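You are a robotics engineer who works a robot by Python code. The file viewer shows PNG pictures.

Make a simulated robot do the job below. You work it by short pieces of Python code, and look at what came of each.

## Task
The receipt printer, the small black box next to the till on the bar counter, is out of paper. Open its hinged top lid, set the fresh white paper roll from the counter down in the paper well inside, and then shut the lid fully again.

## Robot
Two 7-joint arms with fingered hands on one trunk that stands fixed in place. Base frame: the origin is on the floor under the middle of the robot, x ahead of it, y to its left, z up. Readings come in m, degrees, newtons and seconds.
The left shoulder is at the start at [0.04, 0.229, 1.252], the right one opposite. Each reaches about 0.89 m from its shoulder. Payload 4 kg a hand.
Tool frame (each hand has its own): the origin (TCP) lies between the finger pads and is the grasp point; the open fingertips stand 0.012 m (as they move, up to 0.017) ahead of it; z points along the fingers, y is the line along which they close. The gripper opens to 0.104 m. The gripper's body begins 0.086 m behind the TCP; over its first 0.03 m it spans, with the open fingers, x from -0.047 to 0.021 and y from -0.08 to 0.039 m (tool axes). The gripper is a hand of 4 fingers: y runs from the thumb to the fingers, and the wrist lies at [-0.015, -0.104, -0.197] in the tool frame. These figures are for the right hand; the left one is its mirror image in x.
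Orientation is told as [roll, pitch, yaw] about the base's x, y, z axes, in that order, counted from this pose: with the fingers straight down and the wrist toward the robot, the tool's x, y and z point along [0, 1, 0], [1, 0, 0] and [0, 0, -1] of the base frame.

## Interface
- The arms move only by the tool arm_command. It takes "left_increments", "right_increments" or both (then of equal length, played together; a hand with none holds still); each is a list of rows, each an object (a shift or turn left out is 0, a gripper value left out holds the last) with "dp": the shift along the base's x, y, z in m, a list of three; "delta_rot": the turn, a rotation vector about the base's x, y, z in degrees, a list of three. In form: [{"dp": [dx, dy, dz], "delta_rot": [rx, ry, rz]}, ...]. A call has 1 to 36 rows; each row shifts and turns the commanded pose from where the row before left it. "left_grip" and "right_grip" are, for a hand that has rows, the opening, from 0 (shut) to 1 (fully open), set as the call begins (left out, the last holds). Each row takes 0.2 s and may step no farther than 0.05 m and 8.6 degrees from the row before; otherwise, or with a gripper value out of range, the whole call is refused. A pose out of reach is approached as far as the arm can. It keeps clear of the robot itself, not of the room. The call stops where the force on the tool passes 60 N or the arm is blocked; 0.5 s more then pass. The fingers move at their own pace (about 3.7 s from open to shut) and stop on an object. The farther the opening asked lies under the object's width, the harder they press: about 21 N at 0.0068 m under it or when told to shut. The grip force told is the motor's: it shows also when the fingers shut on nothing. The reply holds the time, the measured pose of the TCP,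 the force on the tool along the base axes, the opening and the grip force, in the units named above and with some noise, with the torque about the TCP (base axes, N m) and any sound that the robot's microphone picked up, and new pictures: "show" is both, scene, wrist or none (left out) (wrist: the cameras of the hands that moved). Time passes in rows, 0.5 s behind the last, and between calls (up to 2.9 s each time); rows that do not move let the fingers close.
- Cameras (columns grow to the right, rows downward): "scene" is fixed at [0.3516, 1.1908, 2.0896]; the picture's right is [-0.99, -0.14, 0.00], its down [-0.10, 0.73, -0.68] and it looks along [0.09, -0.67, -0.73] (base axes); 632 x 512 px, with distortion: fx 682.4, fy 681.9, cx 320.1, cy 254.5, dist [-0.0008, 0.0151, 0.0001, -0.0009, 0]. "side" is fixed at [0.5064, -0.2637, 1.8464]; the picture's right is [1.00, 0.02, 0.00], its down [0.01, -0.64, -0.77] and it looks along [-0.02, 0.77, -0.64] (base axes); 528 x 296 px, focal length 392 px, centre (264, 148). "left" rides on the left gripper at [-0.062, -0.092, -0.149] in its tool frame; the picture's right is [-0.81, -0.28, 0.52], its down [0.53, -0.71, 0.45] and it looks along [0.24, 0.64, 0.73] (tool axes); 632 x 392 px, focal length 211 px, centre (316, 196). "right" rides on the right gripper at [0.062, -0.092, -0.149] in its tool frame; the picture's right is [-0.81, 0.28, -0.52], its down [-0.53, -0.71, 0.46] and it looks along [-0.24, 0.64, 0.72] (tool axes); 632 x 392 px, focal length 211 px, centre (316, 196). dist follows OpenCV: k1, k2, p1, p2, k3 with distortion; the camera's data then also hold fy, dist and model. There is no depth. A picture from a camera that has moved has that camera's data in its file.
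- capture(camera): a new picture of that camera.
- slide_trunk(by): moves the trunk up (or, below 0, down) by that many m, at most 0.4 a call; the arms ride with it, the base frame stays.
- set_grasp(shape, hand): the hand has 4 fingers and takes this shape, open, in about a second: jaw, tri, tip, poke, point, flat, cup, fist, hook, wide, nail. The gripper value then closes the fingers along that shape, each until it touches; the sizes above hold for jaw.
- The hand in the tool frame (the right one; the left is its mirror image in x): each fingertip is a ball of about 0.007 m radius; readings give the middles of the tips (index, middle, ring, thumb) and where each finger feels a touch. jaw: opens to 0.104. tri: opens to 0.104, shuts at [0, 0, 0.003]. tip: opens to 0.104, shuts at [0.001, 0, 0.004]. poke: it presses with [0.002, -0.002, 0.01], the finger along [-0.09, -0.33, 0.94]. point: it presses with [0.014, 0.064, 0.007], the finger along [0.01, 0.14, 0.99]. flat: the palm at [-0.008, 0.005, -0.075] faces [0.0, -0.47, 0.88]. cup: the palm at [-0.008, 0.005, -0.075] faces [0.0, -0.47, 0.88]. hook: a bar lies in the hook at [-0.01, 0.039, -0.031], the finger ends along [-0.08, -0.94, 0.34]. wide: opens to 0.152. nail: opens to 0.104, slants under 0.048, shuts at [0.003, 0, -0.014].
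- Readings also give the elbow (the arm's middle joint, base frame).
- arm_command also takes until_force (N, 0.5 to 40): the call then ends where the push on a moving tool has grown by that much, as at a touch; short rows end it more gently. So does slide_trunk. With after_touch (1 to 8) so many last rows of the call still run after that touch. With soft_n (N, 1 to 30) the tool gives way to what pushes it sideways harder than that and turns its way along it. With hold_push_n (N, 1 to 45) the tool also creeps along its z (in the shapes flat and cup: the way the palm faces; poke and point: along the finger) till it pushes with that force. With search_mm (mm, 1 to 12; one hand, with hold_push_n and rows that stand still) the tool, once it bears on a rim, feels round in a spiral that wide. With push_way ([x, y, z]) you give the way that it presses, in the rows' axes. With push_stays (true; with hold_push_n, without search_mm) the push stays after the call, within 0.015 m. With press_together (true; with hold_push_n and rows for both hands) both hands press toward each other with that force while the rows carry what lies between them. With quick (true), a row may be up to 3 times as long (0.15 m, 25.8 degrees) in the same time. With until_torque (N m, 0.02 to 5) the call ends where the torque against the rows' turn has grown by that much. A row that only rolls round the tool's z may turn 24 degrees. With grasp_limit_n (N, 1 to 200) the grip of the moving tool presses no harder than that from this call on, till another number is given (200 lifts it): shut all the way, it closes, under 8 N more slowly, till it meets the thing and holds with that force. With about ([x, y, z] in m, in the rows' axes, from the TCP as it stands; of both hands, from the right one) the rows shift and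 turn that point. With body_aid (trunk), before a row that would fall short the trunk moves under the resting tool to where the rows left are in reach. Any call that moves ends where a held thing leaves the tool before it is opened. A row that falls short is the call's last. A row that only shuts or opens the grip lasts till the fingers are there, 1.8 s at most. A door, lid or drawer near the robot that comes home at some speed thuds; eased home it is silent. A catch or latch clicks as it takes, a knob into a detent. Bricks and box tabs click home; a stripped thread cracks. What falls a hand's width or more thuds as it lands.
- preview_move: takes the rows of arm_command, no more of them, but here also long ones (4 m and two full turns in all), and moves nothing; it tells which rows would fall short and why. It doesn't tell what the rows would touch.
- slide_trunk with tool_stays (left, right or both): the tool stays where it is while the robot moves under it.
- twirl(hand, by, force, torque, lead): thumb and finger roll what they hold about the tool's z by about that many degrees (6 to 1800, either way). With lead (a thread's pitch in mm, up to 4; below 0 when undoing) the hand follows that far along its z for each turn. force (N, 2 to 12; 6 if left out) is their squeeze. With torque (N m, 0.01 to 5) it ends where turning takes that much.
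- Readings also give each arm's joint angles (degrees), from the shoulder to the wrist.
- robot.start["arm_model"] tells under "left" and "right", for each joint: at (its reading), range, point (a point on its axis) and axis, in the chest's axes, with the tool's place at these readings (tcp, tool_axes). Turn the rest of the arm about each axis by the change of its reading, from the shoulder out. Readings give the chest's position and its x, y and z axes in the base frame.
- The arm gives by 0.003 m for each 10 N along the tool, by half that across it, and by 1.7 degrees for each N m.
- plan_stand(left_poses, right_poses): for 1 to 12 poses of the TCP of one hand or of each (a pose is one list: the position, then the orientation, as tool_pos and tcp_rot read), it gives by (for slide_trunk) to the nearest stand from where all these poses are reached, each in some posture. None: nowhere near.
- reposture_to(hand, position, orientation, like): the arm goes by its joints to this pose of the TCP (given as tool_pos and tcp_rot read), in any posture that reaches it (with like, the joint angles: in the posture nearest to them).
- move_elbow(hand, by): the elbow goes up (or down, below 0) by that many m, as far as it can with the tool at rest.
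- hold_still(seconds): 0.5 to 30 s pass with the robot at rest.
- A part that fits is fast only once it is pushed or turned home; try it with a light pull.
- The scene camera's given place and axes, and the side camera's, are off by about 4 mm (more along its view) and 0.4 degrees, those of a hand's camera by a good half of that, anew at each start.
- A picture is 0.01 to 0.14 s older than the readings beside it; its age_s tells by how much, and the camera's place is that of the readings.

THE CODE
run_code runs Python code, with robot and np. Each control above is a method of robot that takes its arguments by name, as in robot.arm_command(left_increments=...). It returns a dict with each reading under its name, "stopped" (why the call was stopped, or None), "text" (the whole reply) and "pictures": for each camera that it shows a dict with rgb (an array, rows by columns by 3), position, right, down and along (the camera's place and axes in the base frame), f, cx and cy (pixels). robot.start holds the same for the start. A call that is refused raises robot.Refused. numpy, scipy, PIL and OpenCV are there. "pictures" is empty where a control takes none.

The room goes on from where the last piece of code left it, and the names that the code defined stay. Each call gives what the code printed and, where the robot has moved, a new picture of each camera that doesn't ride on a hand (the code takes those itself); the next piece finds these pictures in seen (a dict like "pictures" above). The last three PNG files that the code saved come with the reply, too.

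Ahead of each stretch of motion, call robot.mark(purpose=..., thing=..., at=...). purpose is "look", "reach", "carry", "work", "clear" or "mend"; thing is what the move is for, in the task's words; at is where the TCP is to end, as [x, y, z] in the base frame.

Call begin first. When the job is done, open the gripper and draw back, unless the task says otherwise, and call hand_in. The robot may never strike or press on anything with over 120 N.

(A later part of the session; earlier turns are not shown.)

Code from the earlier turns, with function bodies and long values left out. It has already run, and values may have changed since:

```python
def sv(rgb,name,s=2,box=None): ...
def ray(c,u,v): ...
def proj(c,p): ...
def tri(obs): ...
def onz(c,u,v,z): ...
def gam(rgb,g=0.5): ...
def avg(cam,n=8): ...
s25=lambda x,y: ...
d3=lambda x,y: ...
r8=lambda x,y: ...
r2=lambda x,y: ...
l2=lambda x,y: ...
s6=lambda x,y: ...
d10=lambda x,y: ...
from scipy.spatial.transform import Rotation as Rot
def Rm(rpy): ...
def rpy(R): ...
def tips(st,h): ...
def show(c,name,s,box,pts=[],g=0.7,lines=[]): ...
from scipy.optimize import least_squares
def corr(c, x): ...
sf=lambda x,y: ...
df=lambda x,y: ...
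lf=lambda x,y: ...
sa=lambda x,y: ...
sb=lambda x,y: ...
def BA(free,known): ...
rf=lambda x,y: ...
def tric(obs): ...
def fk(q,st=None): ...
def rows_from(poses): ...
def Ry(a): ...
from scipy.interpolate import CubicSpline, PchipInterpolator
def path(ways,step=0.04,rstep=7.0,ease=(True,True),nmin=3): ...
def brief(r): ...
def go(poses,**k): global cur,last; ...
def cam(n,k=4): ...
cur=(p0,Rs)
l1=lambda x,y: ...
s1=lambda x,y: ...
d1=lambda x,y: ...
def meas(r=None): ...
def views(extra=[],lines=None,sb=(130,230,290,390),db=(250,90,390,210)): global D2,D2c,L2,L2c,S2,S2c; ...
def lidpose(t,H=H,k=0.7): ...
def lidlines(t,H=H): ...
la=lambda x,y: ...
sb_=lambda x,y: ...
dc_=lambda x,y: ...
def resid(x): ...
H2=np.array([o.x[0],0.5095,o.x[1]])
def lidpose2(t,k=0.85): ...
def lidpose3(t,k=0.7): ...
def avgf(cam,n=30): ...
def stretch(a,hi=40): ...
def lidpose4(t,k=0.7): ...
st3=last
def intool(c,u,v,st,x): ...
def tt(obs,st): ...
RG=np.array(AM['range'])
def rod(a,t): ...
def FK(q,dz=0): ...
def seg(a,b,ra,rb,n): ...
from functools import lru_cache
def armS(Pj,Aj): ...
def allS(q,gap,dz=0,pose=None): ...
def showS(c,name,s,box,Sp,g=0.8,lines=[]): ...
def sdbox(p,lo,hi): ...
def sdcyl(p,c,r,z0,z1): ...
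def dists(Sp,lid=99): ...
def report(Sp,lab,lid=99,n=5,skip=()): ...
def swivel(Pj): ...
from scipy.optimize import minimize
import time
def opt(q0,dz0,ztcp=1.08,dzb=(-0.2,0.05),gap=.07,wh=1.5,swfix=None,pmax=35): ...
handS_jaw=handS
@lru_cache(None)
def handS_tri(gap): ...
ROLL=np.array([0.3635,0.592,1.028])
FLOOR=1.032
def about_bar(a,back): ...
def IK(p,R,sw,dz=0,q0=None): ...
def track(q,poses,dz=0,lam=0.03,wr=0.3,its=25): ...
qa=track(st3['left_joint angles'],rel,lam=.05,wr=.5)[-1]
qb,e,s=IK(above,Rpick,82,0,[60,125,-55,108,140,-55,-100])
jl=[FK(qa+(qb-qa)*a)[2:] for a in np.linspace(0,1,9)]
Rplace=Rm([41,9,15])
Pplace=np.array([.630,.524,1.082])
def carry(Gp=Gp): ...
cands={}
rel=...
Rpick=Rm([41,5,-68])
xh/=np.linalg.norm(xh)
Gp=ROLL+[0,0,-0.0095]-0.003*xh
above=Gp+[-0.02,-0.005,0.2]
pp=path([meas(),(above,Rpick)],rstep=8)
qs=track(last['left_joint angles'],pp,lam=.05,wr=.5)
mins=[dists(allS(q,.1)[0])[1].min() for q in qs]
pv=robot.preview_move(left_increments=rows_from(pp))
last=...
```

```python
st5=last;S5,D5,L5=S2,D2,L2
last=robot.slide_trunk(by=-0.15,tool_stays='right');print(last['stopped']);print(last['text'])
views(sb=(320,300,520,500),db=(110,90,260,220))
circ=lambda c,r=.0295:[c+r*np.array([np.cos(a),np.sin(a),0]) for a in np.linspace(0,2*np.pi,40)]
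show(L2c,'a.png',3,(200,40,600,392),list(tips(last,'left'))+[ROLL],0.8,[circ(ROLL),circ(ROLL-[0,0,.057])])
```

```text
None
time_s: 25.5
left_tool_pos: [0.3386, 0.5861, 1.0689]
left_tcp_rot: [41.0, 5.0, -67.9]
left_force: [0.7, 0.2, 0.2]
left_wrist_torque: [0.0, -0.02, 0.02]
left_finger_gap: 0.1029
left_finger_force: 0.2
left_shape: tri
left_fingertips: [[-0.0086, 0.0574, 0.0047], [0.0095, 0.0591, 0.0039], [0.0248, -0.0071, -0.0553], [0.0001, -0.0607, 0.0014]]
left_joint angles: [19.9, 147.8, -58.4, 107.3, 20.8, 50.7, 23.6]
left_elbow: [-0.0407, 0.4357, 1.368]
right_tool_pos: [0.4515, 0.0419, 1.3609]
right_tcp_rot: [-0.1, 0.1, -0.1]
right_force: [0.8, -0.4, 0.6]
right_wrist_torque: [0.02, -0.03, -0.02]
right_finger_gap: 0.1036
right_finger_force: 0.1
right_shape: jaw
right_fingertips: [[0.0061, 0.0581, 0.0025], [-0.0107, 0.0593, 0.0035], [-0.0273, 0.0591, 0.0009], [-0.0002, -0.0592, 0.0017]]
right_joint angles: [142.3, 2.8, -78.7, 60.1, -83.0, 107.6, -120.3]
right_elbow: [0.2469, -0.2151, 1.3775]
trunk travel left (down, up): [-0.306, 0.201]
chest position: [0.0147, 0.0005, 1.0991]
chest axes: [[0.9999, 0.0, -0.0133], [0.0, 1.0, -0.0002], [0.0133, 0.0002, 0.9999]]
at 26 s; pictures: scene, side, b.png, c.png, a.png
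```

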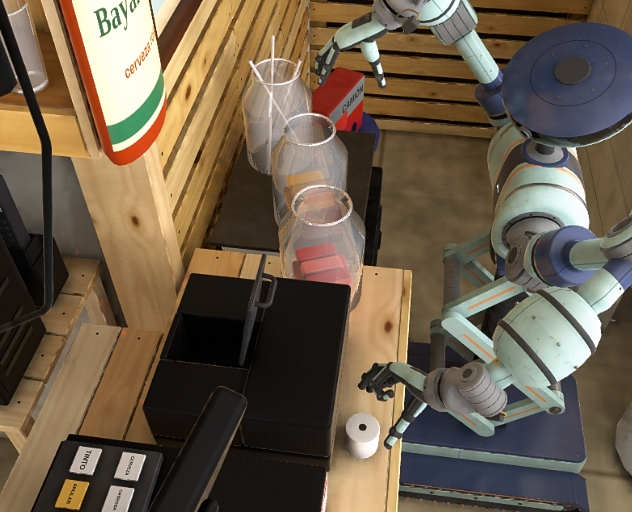

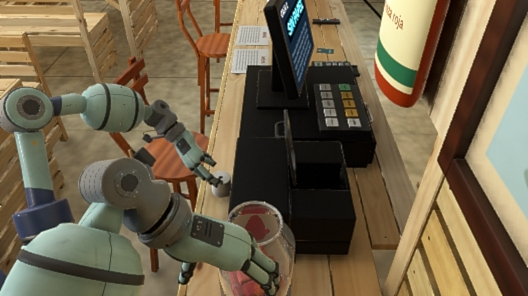

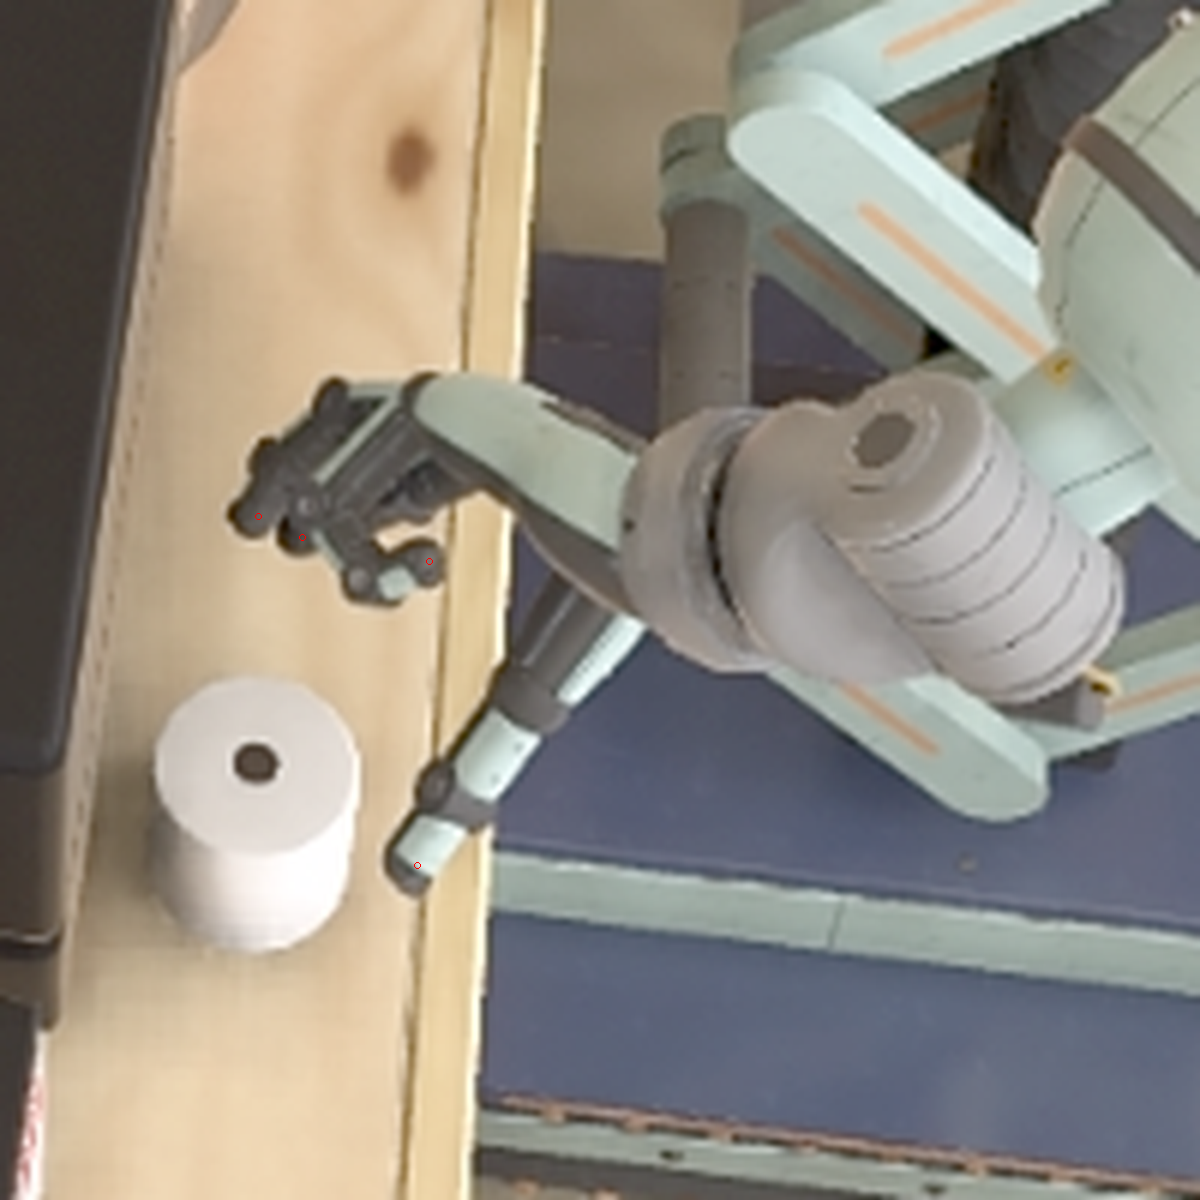

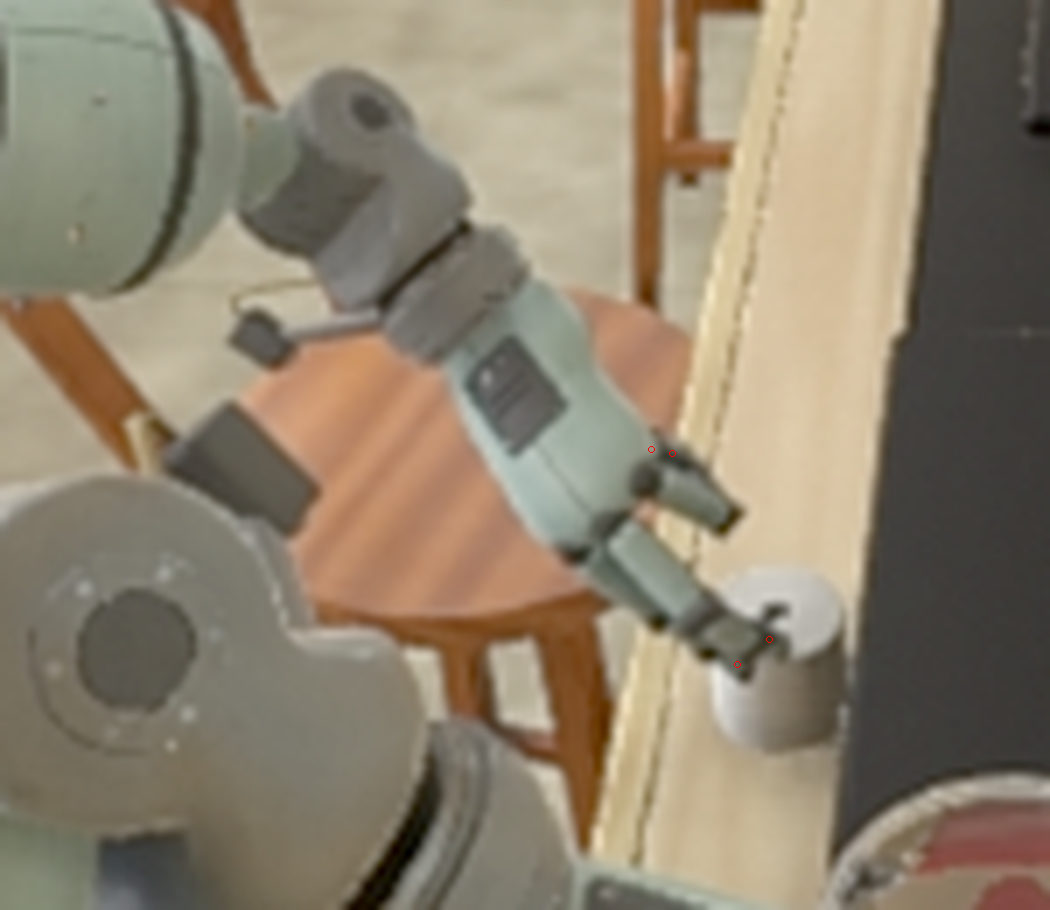

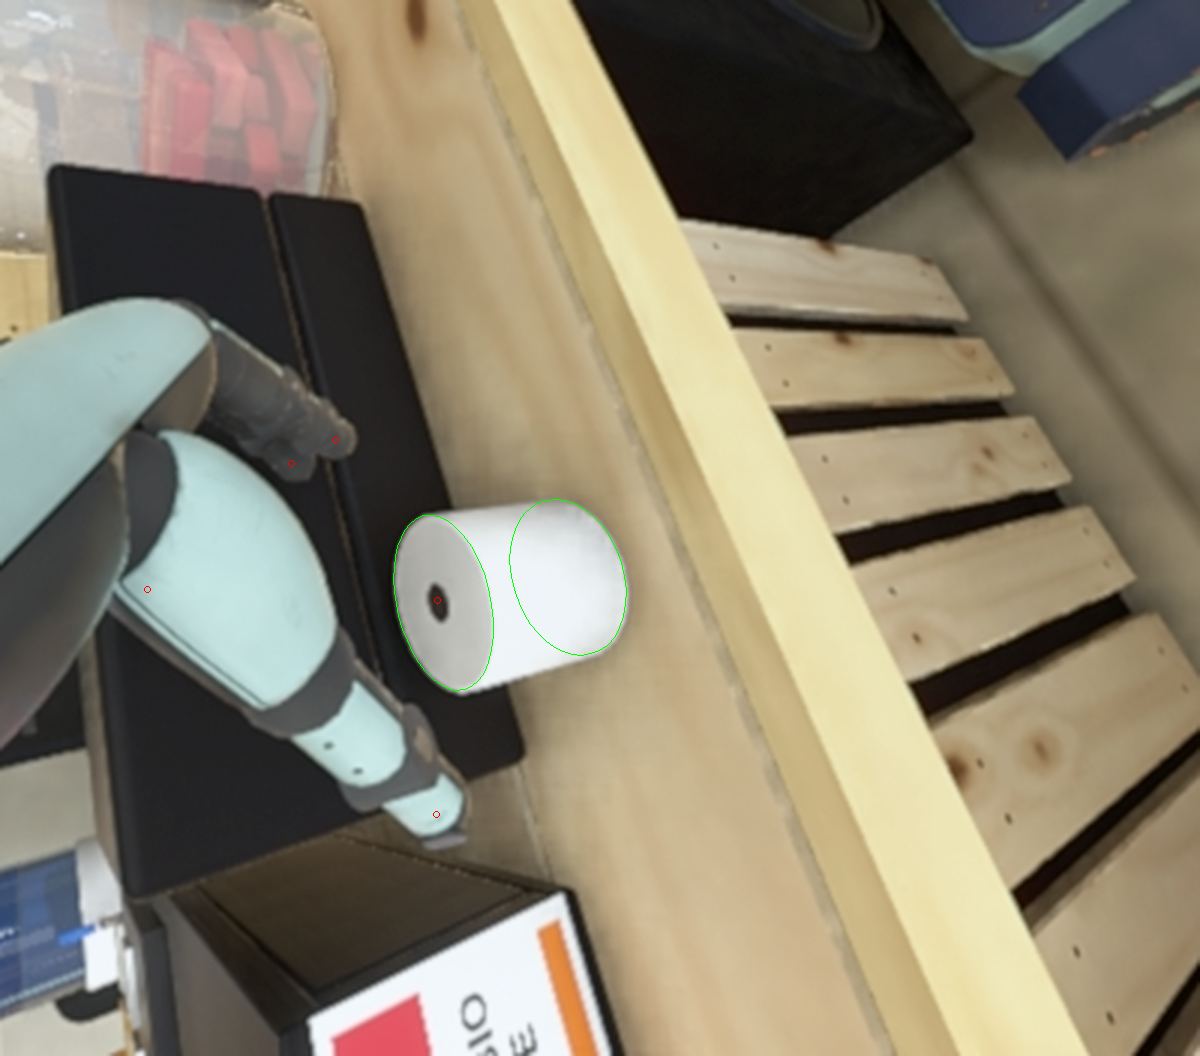

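```python
st6=last;S6,D6,L6=S2,D2,L2
ROLL=np.array([0.3635,0.5925,1.028])
Gp=ROLL+[0,0,-0.0095]-0.003*xh
pp=path([meas(),(Gp,Rpick)],step=0.016)
r=go(pp,left_grip=0.76)
if r['stopped'] is None and np.linalg.norm(meas()[0]-Gp)<0.003 and np.linalg.norm(r['left_force'])<4:
    r=go([cur]*5,left_grip=0.45,grasp_limit_n=14)
views(sb=(320,340,480,500),db=(140,110,260,220))
show(L2c,'a.png',5,(240,140,440,340),list(tips(last,'left'))+[ROLL],0.8,[circ(ROLL,.03),circ(ROLL-[0,0,.057],.03)])
print(tips(last,'left').round(4))
```

```text
stopped: None
time_s: 27.1
left_tool_pos: [0.3611, 0.5903, 1.0162]
left_tcp_rot: [41.0, 5.0, -67.9]
left_force: [0.4, 0.2, 0.2]
left_wrist_torque: [-0.03, 0.01, -0.03]
left_finger_gap: 0.0772
left_finger_force: 0.0
left_shape: tri
left_fingertips: [[-0.009, 0.0454, 0.0032], [0.0088, 0.0463, 0.0041], [0.0248, -0.0071, -0.0553], [0.0004, -0.0471, 0.0021]]
left_joint angles: [22.7, 138.3, -57.4, 107.4, 12.6, 42.6, 27.0]
left_elbow: [-0.037, 0.4789, 1.3273]
left joints allow a turn about the tool's z of: [220.0, -210.0]
trunk travel left (down, up): [-0.306, 0.201]
chest position: [0.0147, 0.0004, 1.0991]
chest axes: [[0.9999, 0.0, -0.0133], [0.0, 1.0, -0.0001], [0.0133, 0.0001, 0.9999]]
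stopped: None
time_s: 29.4
left_tool_pos: [0.3615, 0.5906, 1.0161]
left_tcp_rot: [41.0, 4.9, -67.9]
left_force: [-1.0, -1.3, 1.5]
left_mean force: [0.19, 0.05, 0.29]
left_wrist_torque: [-0.09, -0.04, -0.05]
left_finger_gap: 0.0526
left_finger_force: 14.6
left_shape: tri
left_fingertips: [[-0.0093, 0.0353, 0.0039], [0.0094, 0.0334, 0.0031], [0.0251, -0.0053, -0.0645], [-0.0012, -0.0333, 0.0033]]
left_touch: [[-0.0089, 0.0303, 0.0033], [0.0083, 0.029, 0.0028], -, [0.0005, -0.0286, 0.002]]
left_joint angles: [22.7, 138.2, -57.4, 107.2, 12.7, 42.7, 27.0]
left_elbow: [-0.0365, 0.4801, 1.3273]
left joints allow a turn about the tool's z of: [220.0, -210.0]
trunk travel left (down, up): [-0.306, 0.201]
chest position: [0.0146, 0.0002, 1.0991]
chest axes: [[0.9999, 0.0, -0.0131], [0.0, 1.0, 0.0001], [0.0131, -0.0001, 0.9999]]
[[0.3703 0.5571 1.0041]
 [0.3826 0.5629 1.0171]
 [0.34   0.5815 1.0815]
 [0.3501 0.6221 1.0157]]
at 29 s; pictures: scene, side, b.png, c.png, a.png
```

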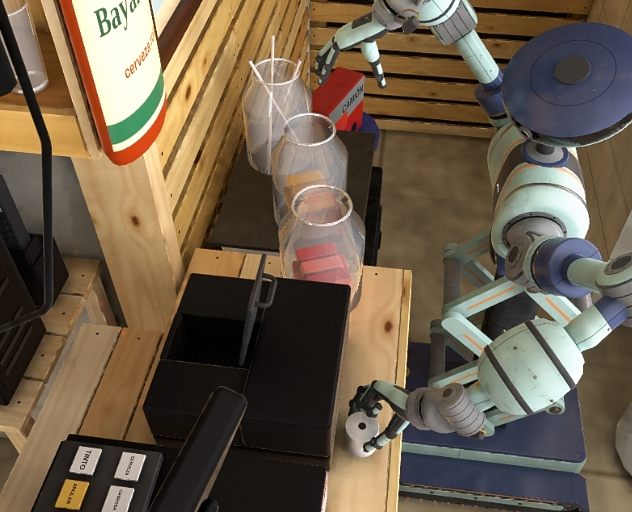

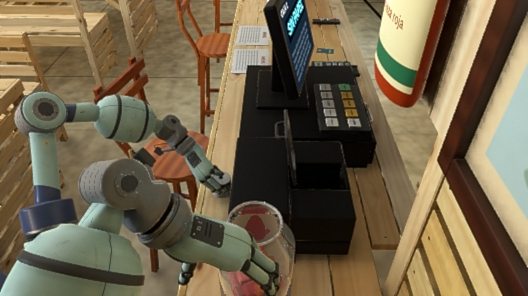

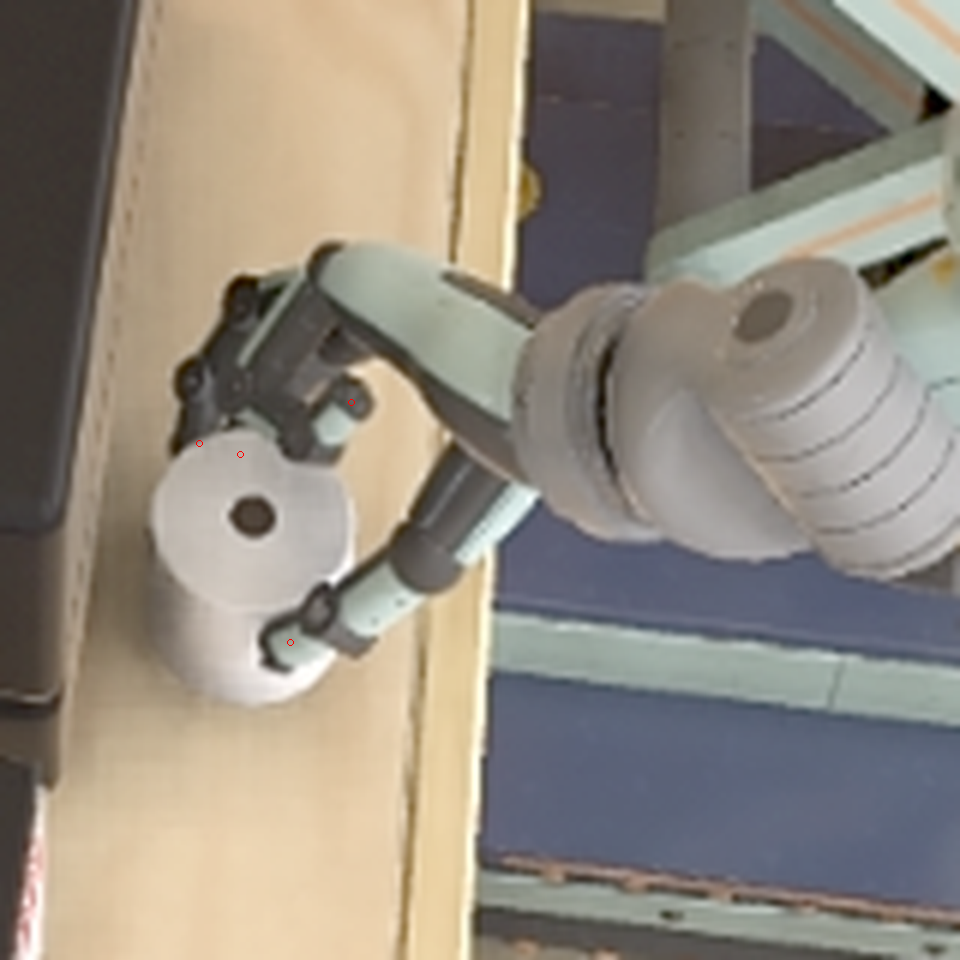

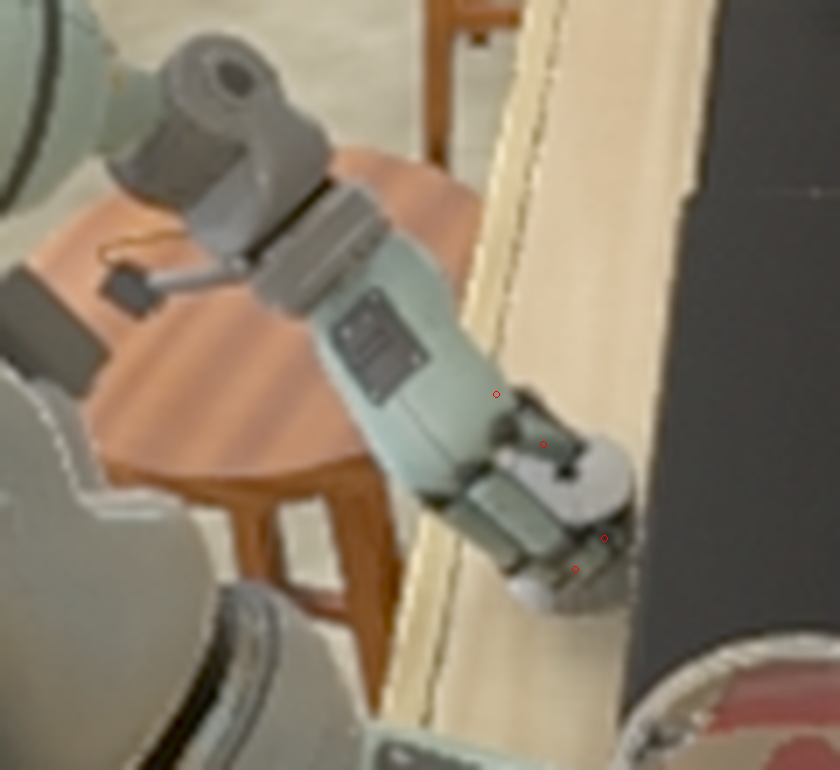

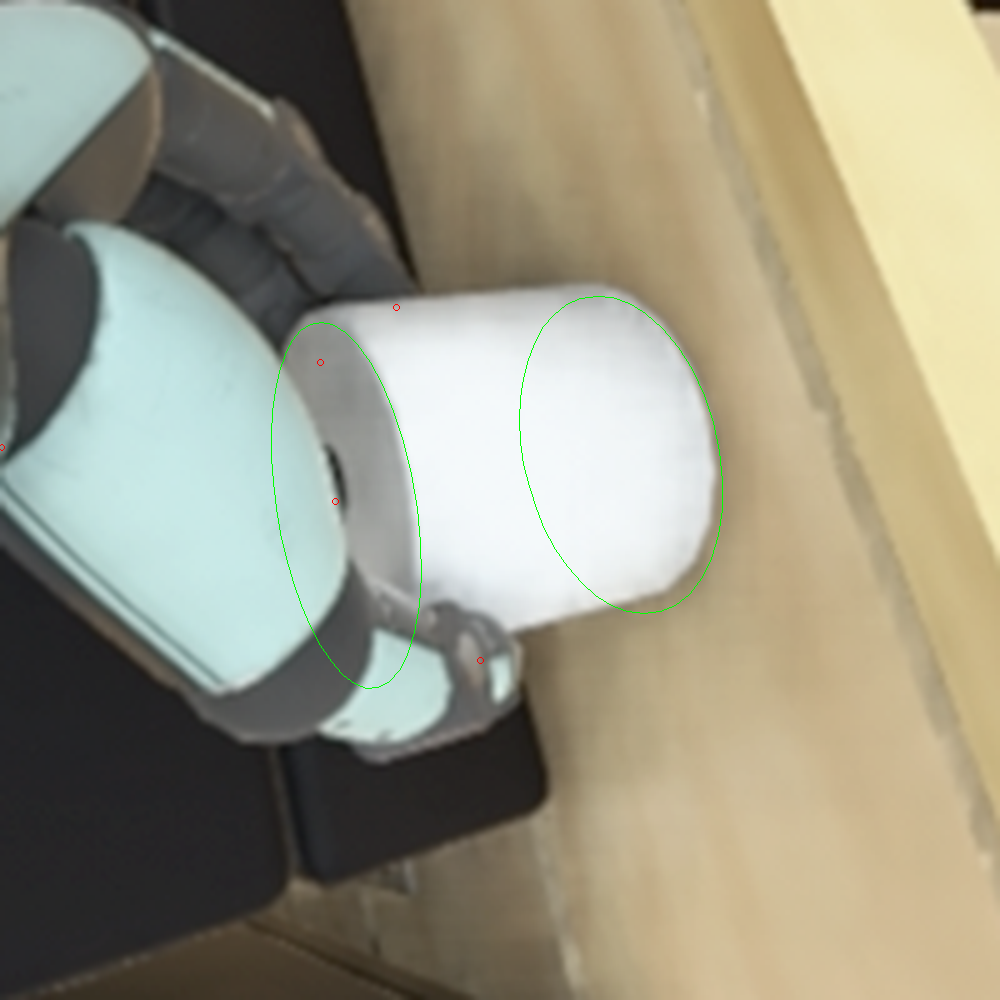

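```python
st7=last;DZ=-0.151
pk,Rk=meas()
CH_p=np.array([0.0305,0.0,1.250])
for st in(st6,st7): print((FK(st['left_joint angles'],DZ)[2]-st['left_tool_pos']).round(4))
rt=Rk.T@(ROLL+[0.001,-0.0017,0]-pk);ra=Rk.T@np.array([0,0,1.])
def rollS(p,R):
    top=p+R@rt;a=R@ra;e1=np.cross(a,[1,0,0]);e1/=np.linalg.norm(e1);e2=np.cross(a,e1)
    return np.array([list(top-a*h+.028*(np.cos(t)*e1+np.sin(t)*e2))+[.002] for h in(.002,.015,.028,.042,.055) for t in np.linspace(0,2*np.pi,24,endpoint=False)])
@lru_cache(None)
def handS_tri(gap):
    h,l=handS_jaw(gap);h=h.copy()
    J=[[.035,.029,-.08],[.036,.026,-.033],[.03,.0,-.043],[.025,-.006,-.06]]
    h[20:30]=seg(J[0],J[1],.011,.009,5)+seg(J[1],J[2],.009,.008,4)[1:]+seg(J[2],J[3],.008,.007,3)[1:]
    h[0:10,0]-=np.linspace(0,.003,10);h[10:20,0]-=np.linspace(0,.0015,10)
    return h,l
handS=handS_tri
def fullS(q,gap,pose=None,roll=True):
    Sp,lab,t,R=allS(q,gap,DZ,pose)
    if roll: rs=rollS(t,R);Sp=np.vstack([Sp,rs]);lab=lab+['roll']*len(rs)
    return Sp,lab,t,R
def opt2(q0,swfix,gap=.068,tiltmax=7):
    def cons(x):
        Sp,lab,t,R=fullS(x[:7]*10,gap);k,D_=dists(Sp);D_[k.index('floor'),-120:]=1
        d=D_.min(0);d[:41]*=1.5;d[-120:]*=2
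        return np.r_[d*1000-x[7],((R@ra)[2]-np.cos(np.radians(tiltmax)))*1000]
    def eq(x):
        Pj,_,t,R=FK(x[:7]*10,DZ);a=R@ra
        low=(t+R@rt-a*.057)[2]-.03*np.sqrt(a[0]**2+a[1]**2+1e-6)
        return [(low-FLOOR)*1000,swivel(Pj)-swfix]
    o=minimize(lambda x:-x[7],np.r_[np.array(q0)/10,0],method='SLSQP',bounds=[((a+2)/10,(b-2)/10) for a,b in RG]+[(-50,50)],constraints=[{'type':'ineq','fun':cons},{'type':'eq','fun':eq}],options={'maxiter':80})
    q=o.x[:7]*10;Sp,lab,t,R=fullS(q,gap)
    print(f'{o.x[7]:.1f}',o.success,'p',t.round(4),'rpy',rpy(R).round(1),'q',q.round(0),report(Sp,lab,n=8,skip=('floor',)))
    return q
for sw in(50,60,70):
    q,e,_=IK(Pplace,Rplace,sw,DZ);qP=opt2(q,sw)
qP,e,_=IK(np.array([.635,.42,1.24]),Rplace,55,DZ);print(qP.round(0),e)
qL=track(last['left_joint angles'],path([(pk,Rk),(pk+[0,-.02,.19],Rk)]),DZ,lam=.05,wr=.5)[-1];print(qL.round(0))
for a in np.linspace(0,1,9):
    q=qL+(qP-qL)*a;_,_,p,R=FK(q,DZ);print(p.round(3),rpy(R).round(0),q.round(0))
```

```text
[ 0.0002 -0.0017 -0.001 ]
[-0.0003  0.0003  0.0009]
8.9 True p [0.6293 0.5221 1.0801] rpy [39.7 10.7 14.3] q [-44. 143.  32.  68.  88. -71.  18.] roll/side+:4 middle/front:6 thumb/side-:6 palm/side-:6 index/side-:7 bulge/lid:9 flange/lid:9 middle/side+:11
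7.8 True p [0.6302 0.5228 1.0797] rpy [40.3  9.9 13.9] q [-48. 138.  43.  69.  79. -76.  18.] roll/side+:4 thumb/side-:5 middle/front:5 palm/side-:5 index/side-:6 bulge/lid:8 flange/lid:8 bulge/handle:11
6.9 True p [0.631  0.5233 1.0794] rpy [40.7  9.3 13.6] q [-54. 134.  55.  70.  70. -82.  17.] roll/side+:3 middle/front:5 palm/side-:5 thumb/side-:5 index/side-:6 bulge/lid:7 flange/lid:7 bulge/handle:8
[ -58.  145.   89.   61.   55. -105.    7.] 17.296946396436304
[ 28. 145. -38.  93.  -1.  63.  57.]
[0.361 0.571 1.206] [ 41.   5. -68.] [ 28. 145. -38.  93.  -1.  63.  57.]
[0.485 0.545 1.302] [ 63.   6. -64.] [ 18. 145. -22.  89.   6.  42.  51.]
[0.579 0.497 1.393] [ 82.   2. -60.] [  7. 145.  -6.  85.  13.  21.  45.]
[0.639 0.452 1.462] [ 94.  -8. -56.] [ -4. 145.  10.  81.  20.  -0.  38.]
[0.672 0.428 1.494] [ 97. -21. -49.] [-15. 145.  25.  77.  27. -21.  32.]
[0.688 0.429 1.481] [ 89. -31. -34.] [-26. 145.  41.  73.  34. -42.  26.]
[0.689 0.44  1.42 ] [ 71. -31. -13.] [-36. 145.  57.  69.  41. -63.  19.]
[0.67  0.441 1.328] [ 53. -17.   5.] [-47. 145.  73.  65.  48. -84.  13.]
[0.625 0.424 1.234] [40.  6. 13.] [ -58.  145.   89.   61.   55. -105.    7.]
at 29 s; pictures: none, as the robot has not moved
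```

```python
from scipy.sparse import lil_matrix
Rplace=Rm([40,10,14]);Pplace=np.array([.630,.5225,1.080])
qs0=np.array(last['left_joint angles'])
RH=np.array([[.45,.04,1.40,.09],[.36,.08,1.53,.08]])
def nullv(Pj,Aj,t):
    J=np.vstack([np.cross(Aj,t-Pj).T,Aj.T*.5]);return np.linalg.svd(J)[2][-1]
def plan(Qi,pe,Re,need,gap=.06,roll=True,swe=55,wt=1.0,nfev=60,lid=99):
    N=len(Qi);q0=Qi[0]
    def res(x):
        Q=np.vstack([q0,x.reshape(-1,7)]);F=[FK(q,DZ) for q in Q];out=[]
        for i in range(1,N):
            Pj,Aj,t,R=F[i];dq=Q[i]-Q[i-1]
            Sp,lab,_,_=fullS(Q[i],gap,roll=roll);k,D_=dists(Sp,lid)
            viol=np.sqrt((np.maximum(need[i]-D_,0)**2).sum(1)+1e-12)
            rh=np.maximum(0.03-(np.linalg.norm(Sp[None,:,:3]-RH[:,None,:3],axis=2)-RH[:,3:]-Sp[:,3]).min(1),0)
            rv=Rot.from_matrix(R@F[i-1][3].T).as_rotvec(degrees=True)
            if i>1:
                acc=np.r_[(t-2*F[i-1][2]+F[i-2][2])*300,(Q[i]-2*Q[i-1]+Q[i-2])*.5]
            else: acc=np.zeros(10)
            n=nullv(Pj,Aj,t)
            end=np.r_[(t-pe)*3000,Rot.from_matrix(R@Re.T).as_rotvec(degrees=True)*5,(swivel(Pj)-swe)*.3] if i==N-1 else np.zeros(7)
            out.append(np.r_[dq*.12,(t-F[i-1][2])*90,rv*.3,acc,n*(n@dq)*1.0,viol*900,rh*900,(R@ra)[:2]*wt,np.maximum(Q[i]-(RG[:,1]-5),0)*2+np.maximum(RG[:,0]+6-Q[i],0)*2,end])
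        return np.concatenate(out)
    m=len(res(Qi[1:].ravel()))//(N-1);sp=lil_matrix(((N-1)*m,(N-1)*7))
    for i in range(N-1): sp[i*m:(i+1)*m,max(0,i-2)*7:(i+1)*7]=1
    o=least_squares(res,Qi[1:].ravel(),jac_sparsity=sp,max_nfev=nfev,tr_options={'atol':1e-10,'btol':1e-10,'maxiter':1500})
    return np.vstack([q0,o.x.reshape(-1,7)]),o.cost
Ppre=np.array([.636,.514,1.185]);Rpre=Rm([40,6,12])
via=[qs0]
for p,r_,sw,qg in[([.335,.58,1.12],[35,-10,-25],42,[25,141,-55,112,40,10,30]),([.39,.47,1.21],[35,-10,-15],45,[20,141,-40,120,60,-15,30]),([.54,.39,1.24],[35,-5,-5],48,[-15,141,5,100,70,-45,20]),([.64,.42,1.21],[38,0,5],55,[-40,141,35,75,72,-70,18]),(Ppre,[40,6,12],60,[-48,141,45,65,72,-85,15])]:
    q,e,s=IK(np.array(p),Rm(r_),sw,DZ,qg);via.append(q);print(q.round(0),round(e,1),round(s))
N=21
Qi=PchipInterpolator(np.linspace(0,1,len(via)),np.array(via))(np.linspace(0,1,N))
need=np.r_[.015,.017,.02,[.025]*(N-6),.022,.017,.013]
t0=time.time();Qc,c=plan(Qi,Ppre,Rpre,need,swe=60);print(c,time.time()-t0)
for q in Qc:
    Sp,lab,t,R=fullS(q,.06);print(t.round(3),rpy(R).round(0),q.round(0),round(swivel(FK(q,DZ)[0])),report(Sp,lab,n=2))
```

```text
[ 47. 145. -50. 121. -43.  25. 124.] 0.1 65
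[ 35. 145. -15. 124. 107. -40.   1.] 0.0 60
[ -7. 145.  24.  99.  97. -62.  23.] 0.0 48
[-37. 145.  48.  73.  82. -78.  19.] 0.0 60
[-42. 143.  43.  61.  84. -78.   9.] 0.0 60
321.9012135865411 41.57690358161926
[0.361 0.591 1.017] [ 41.   5. -68.] [ 23. 138. -57. 107.  13.  43.  27.] 41 roll/counter:1 roll/rear:19
[0.35  0.586 1.056] [ 52.  -2. -62.] [ 38. 140. -64. 114.  18.  37.  23.] 52 roll/rear:22 middle/rear:31
[0.341 0.58  1.093] [ 61. -10. -58.] [ 52. 142. -69. 120.  22.  31.  19.] 63 roll/rear:24 middle/rear:40
[0.337 0.571 1.129] [ 68. -17. -55.] [ 64. 143. -70. 125.  26.  23.  16.] 73 roll/rear:24 index/rear:47
[0.343 0.559 1.161] [ 72. -22. -52.] [ 72. 142. -68. 130.  30.  12.  16.] 81 roll/rear:25 index/rear:52
[0.357 0.543 1.185] [ 73. -24. -48.] [ 73. 140. -62. 134.  32.  -0.  18.] 85 roll/rear:33
[0.375 0.524 1.204] [ 72. -25. -43.] [ 71. 136. -54. 137.  35. -14.  21.] 86 roll/rear:35
[0.396 0.504 1.219] [ 70. -25. -38.] [ 65. 131. -43. 139.  38. -27.  24.] 85 roll/rear:40
[0.416 0.482 1.23 ] [ 68. -25. -34.] [ 56. 126. -30. 139.  40. -39.  27.] 83 roll/rear:49
[0.436 0.46  1.237] [ 66. -26. -30.] [ 45. 123. -17. 138.  42. -48.  32.] 80 roll/handle:53 middle/handle:54
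[0.455 0.439 1.243] [ 62. -28. -27.] [ 33. 123.  -5. 137.  44. -54.  37.] 75 roll/handle:42 roll/lid:48
[0.475 0.42  1.247] [ 57. -29. -23.] [ 21. 126.   6. 134.  47. -57.  44.] 69 roll/lid:33 roll/handle:40
[0.499 0.404 1.25 ] [ 51. -30. -17.] [ 11. 130.  14. 128.  52. -59.  50.] 62 roll/lid:25 middle/lid:42
[0.526 0.394 1.252] [ 45. -29. -10.] [  3. 135.  21. 121.  58. -60.  53.] 56 roll/lid:25 cam/jar:25
[0.555 0.392 1.251] [ 39. -27.  -4.] [ -5. 138.  25. 113.  65. -61.  53.] 53 cam/jar:25 roll/lid:25
[0.583 0.396 1.246] [ 36. -24.   1.] [-12. 141.  28. 104.  70. -62.  50.] 52 roll/lid:25 cam/jar:34
[0.607 0.408 1.238] [ 34. -20.   5.] [-18. 142.  31.  96.  75. -63.  45.] 52 roll/lid:27 thumb/lid:35
[0.625 0.428 1.227] [ 32. -15.   7.] [-24. 142.  34.  87.  79. -65.  37.] 54 thumb/lid:25 roll/lid:32
[0.636 0.454 1.214] [33. -9.  8.] [-29. 142.  36.  78.  83. -67.  29.] 56 thumb/lid:21 roll/lid:38
[0.638 0.483 1.2  ] [35. -2. 10.] [-34. 143.  38.  70.  86. -71.  19.] 57 thumb/lid:22 flange/lid:22
[0.636 0.514 1.185] [40.  6. 12.] [-40. 145.  39.  61.  87. -76.   9.] 56 thumb/lid:18 flange/lid:20
at 29 s; pictures: none, as the robot has not moved
```

```python
via=[qs0,[22,143,-55,112,30,25,40],[18,144,-45,112,50,0,50],[15,143,-15,122,62,-35,50],[0,142,18,112,70,-55,45],[-22,143,33,88,79,-65,35],[-40,144,39,61,87,-76,9]]
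Qi=PchipInterpolator(np.linspace(0,1,len(via)),np.array(via,float))(np.linspace(0,1,N))
RG_=RG.copy();RG[1,1]=150
Qd,c=plan(Qi,Ppre,Rpre,need,swe=60,wt=4,nfev=50);print(c)
RG=RG_
for q in Qd:
    Sp,lab,t,R=fullS(q,.06);print(t.round(3),rpy(R).round(0),q.round(0),round(swivel(FK(q,DZ)[0])),report(Sp,lab,n=2))
def test(pp,q0,gap=.06,roll=True,lid=99):
    for lam,wr in((.02,.4),(.05,.4),(.05,1),(.1,.5)):
        qs=track(q0,pp,DZ,lam=lam,wr=wr)
        mins=[dists(fullS(q,gap,roll=roll)[0],lid)[1].min() for q in qs[3:]]
        print(len(pp),qs[-1].round(0),'maxstep',np.abs(np.diff(qs,axis=0)).max().round(0),'err',max(np.linalg.norm(FK(q,DZ)[2]-p[0]) for q,p in zip(qs,pp)).round(3),'sw',round(swivel(FK(qs[-1])[0])),'clear',round(min(mins),3))
def topath(Q,start,end,**k): return path([start]+[FK(q,DZ)[2:] for q in Q[1:-1]]+[end],**k)
ppc=topath(Qc,(pk,Rk),(Ppre,Rpre),step=.035,rstep=7);ppd=topath(Qd,(pk,Rk),(Ppre,Rpre),step=.035,rstep=7)
test(ppc,qs0);test(ppd,qs0)
```

```text
307.95503030333384
[0.361 0.591 1.017] [ 41.   5. -68.] [ 23. 138. -57. 107.  13.  43.  27.] 41 roll/counter:1 roll/rear:19
[0.353 0.588 1.045] [ 49.   1. -60.] [ 34. 141. -62. 114.  18.  34.  24.] 48 roll/rear:21 roll/counter:26
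[0.345 0.585 1.073] [ 56.  -5. -53.] [ 45. 143. -65. 121.  22.  25.  22.] 56 roll/rear:23 middle/rear:32
[0.339 0.581 1.1  ] [ 61. -11. -47.] [ 54. 145. -67. 127.  26.  15.  21.] 65 roll/rear:26 middle/rear:37
[0.337 0.575 1.127] [ 64. -16. -41.] [ 61. 146. -65. 132.  29.   5.  22.] 72 roll/rear:26 index/rear:41
[0.338 0.565 1.152] [ 65. -19. -36.] [ 65. 145. -61. 136.  31.  -6.  24.] 76 roll/rear:24 index/rear:44
[0.351 0.552 1.173] [ 65. -22. -31.] [ 64. 142. -54. 138.  34. -17.  27.] 78 roll/rear:25 index/rear:50
[0.372 0.535 1.19 ] [ 63. -23. -27.] [ 59. 139. -44. 139.  38. -28.  31.] 77 roll/rear:25 index/rear:60
[0.395 0.514 1.202] [ 61. -24. -24.] [ 52. 134. -34. 139.  41. -38.  35.] 75 roll/rear:25
[0.419 0.49  1.211] [ 59. -25. -21.] [ 42. 132. -22. 138.  45. -46.  39.] 71 roll/rear:30
[0.442 0.465 1.217] [ 55. -25. -18.] [ 32. 131. -10. 136.  49. -51.  44.] 66 roll/rear:36 middle/handle:44
[0.467 0.44  1.221] [ 50. -25. -15.] [ 21. 133.   1. 132.  54. -53.  48.] 60 roll/rear:40 middle/handle:41
[0.493 0.417 1.225] [ 45. -25. -10.] [ 12. 136.   9. 127.  61. -55.  51.] 54 roll/lid:26 middle/lid:32
[0.521 0.4   1.227] [ 39. -23.  -6.] [  4. 140.  15. 119.  68. -55.  51.] 50 roll/lid:25 cam/jar:25
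[0.55  0.392 1.227] [ 35. -20.  -2.] [ -4. 143.  20. 111.  75. -56.  49.] 48 cam/jar:25 roll/lid:25
[0.579 0.393 1.225] [ 34. -17.   1.] [-11. 144.  24. 102.  80. -58.  44.] 47 roll/lid:25 cam/jar:34
[0.604 0.405 1.22 ] [ 32. -14.   3.] [-17. 145.  27.  94.  84. -59.  39.] 48 roll/lid:26 thumb/lid:38
[0.624 0.424 1.214] [ 32. -10.   5.] [-23. 145.  29.  85.  88. -61.  32.] 49 thumb/lid:25 roll/lid:31
[0.637 0.45  1.206] [33. -6.  6.] [-28. 145.  31.  77.  90. -64.  24.] 51 thumb/lid:21 roll/side-:36
[0.639 0.481 1.196] [35. -0.  9.] [-33. 145.  33.  69.  91. -68.  17.] 52 thumb/lid:22 flange/lid:23
[0.636 0.514 1.185] [40.  6. 12.] [-38. 147.  33.  61.  92. -73.   9.] 51 thumb/lid:19 flange/lid:21
25 [-40. 145.  38.  61.  87. -76.   9.] maxstep 22.0 err 0.0 sw 56 clear 0.019
25 [-40. 145.  38.  61.  88. -76.   9.] maxstep 19.0 err 0.0 sw 56 clear 0.019
25 [-40. 145.  38.  61.  88. -76.   9.] maxstep 20.0 err 0.0 sw 56 clear 0.019
25 [-40. 145.  38.  61.  88. -76.   9.] maxstep 18.0 err 0.0 sw 56 clear 0.019
24 [-40. 145.  39.  61.  87. -76.   9.] maxstep 22.0 err 0.0 sw 56 clear 0.019
24 [-40. 145.  38.  61.  88. -76.   9.] maxstep 13.0 err 0.002 sw 56 clear 0.019
24 [-40. 145.  38.  61.  88. -76.   9.] maxstep 13.0 err 0.002 sw 56 clear 0.019
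24 [-40. 145.  38.  61.  88. -76.   9.] maxstep 12.0 err 0.002 sw 56 clear 0.019
at 29 s; pictures: none, as the robot has not moved
```

```python
down=path([(Ppre,Rpre),(np.array([.632,.519,1.13]),Rm([40,9,13.5])),(Pplace,Rplace)],step=.02,ease=(False,False))
pv=robot.preview_move(left_increments=rows_from(ppd+down[1:]));print(pv['text'])
for q in track([-40,145,38,61,88,-76,9],down,DZ,lam=.05,wr=.5):
    Sp,lab,t,R=fullS(q,.056);print(t.round(3),q.round(0),report(Sp,lab,n=5))
if 'every row is in reach' in pv['text']:
    robot.mark(purpose='carry',thing='paper roll',at=Pplace.tolist())
    r=go(ppd)
    views(sb=(130,190,330,400),db=(200,80,370,220))
    p,R=meas();showS(L2c,'a.png',3,(200,40,600,392),rollS(p,R)[np.r_[0:24,96:120]],0.5,[[np.array(a) for a in [(.563,.46,1.119),(.7095,.46,1.119),(.7095,.56,1.119),(.563,.56,1.119)]]])
```

```text
every row is in reach
left fingertips at the last pose, as now bent (base frame): [[0.663, 0.527, 1.066], [0.662, 0.54, 1.079], [0.643, 0.503, 1.147], [0.597, 0.517, 1.085]]
[0.636 0.514 1.185] [-40. 145.  38.  61.  88. -76.   9.] thumb/lid:20 flange/lid:21 roll/side+:25 roll/lid:27 roll/side-:35
[0.635 0.516 1.168] [-41. 144.  38.  62.  87. -76.  10.] roll/side+:13 thumb/lid:17 flange/lid:19 roll/lid:25 roll/side-:28
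[0.633 0.517 1.15 ] [-42. 144.  37.  63.  87. -75.  12.] roll/side+:11 thumb/lid:13 flange/lid:18 bulge/lid:23 roll/lid:25
[0.632 0.519 1.133] [-42. 143.  37.  65.  87. -75.  13.] roll/side+:9 thumb/lid:10 bulge/lid:15 flange/lid:16 middle/side+:19
[0.631 0.52  1.115] [-43. 142.  36.  66.  86. -74.  15.] roll/side+:7 bulge/lid:11 thumb/lid:11 flange/lid:13 middle/side+:15
[0.631 0.521 1.098] [-44. 142.  35.  68.  85. -73.  17.] roll/side+:5 middle/front:7 bulge/lid:10 flange/lid:11 middle/side+:14
[0.63  0.523 1.08 ] [-45. 141.  35.  69.  84. -72.  19.] roll/floor:0 roll/side+:4 thumb/side-:5 palm/side-:6 index/side-:7
stopped: None
time_s: 34.5
left_tool_pos: [0.6363, 0.5157, 1.1861]
left_tcp_rot: [40.1, 6.2, 11.7]
left_force: [0.9, 0.6, -0.8]
left_wrist_torque: [0.02, -0.01, 0.04]
left_finger_gap: 0.0523
left_finger_force: 13.5
left_shape: tri
left_fingertips: [[-0.0093, 0.0353, 0.0039], [0.0088, 0.033, 0.0037], [0.0252, -0.0039, -0.065], [-0.0003, -0.0345, 0.0036]]
left_touch: [[-0.0097, 0.0303, 0.0039], [0.008, 0.029, 0.0029], -, [-0.0013, -0.0289, 0.0032]]
left_joint angles: [-42.2, 143.0, 44.7, 60.1, 83.1, -78.7, 8.0]
left_elbow: [0.2517, 0.4186, 1.2982]
left joints allow a turn about the tool's z of: [20.0, -60.0]
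trunk travel left (down, up): [-0.306, 0.201]
chest position: [0.015, 0.0005, 1.0989]
chest axes: [[0.9999, 0.0, -0.0135], [0.0, 1.0, -0.0002], [0.0135, 0.0002, 0.9999]]
at 34 s; pictures: scene, side, b.png, c.png, a.png
```

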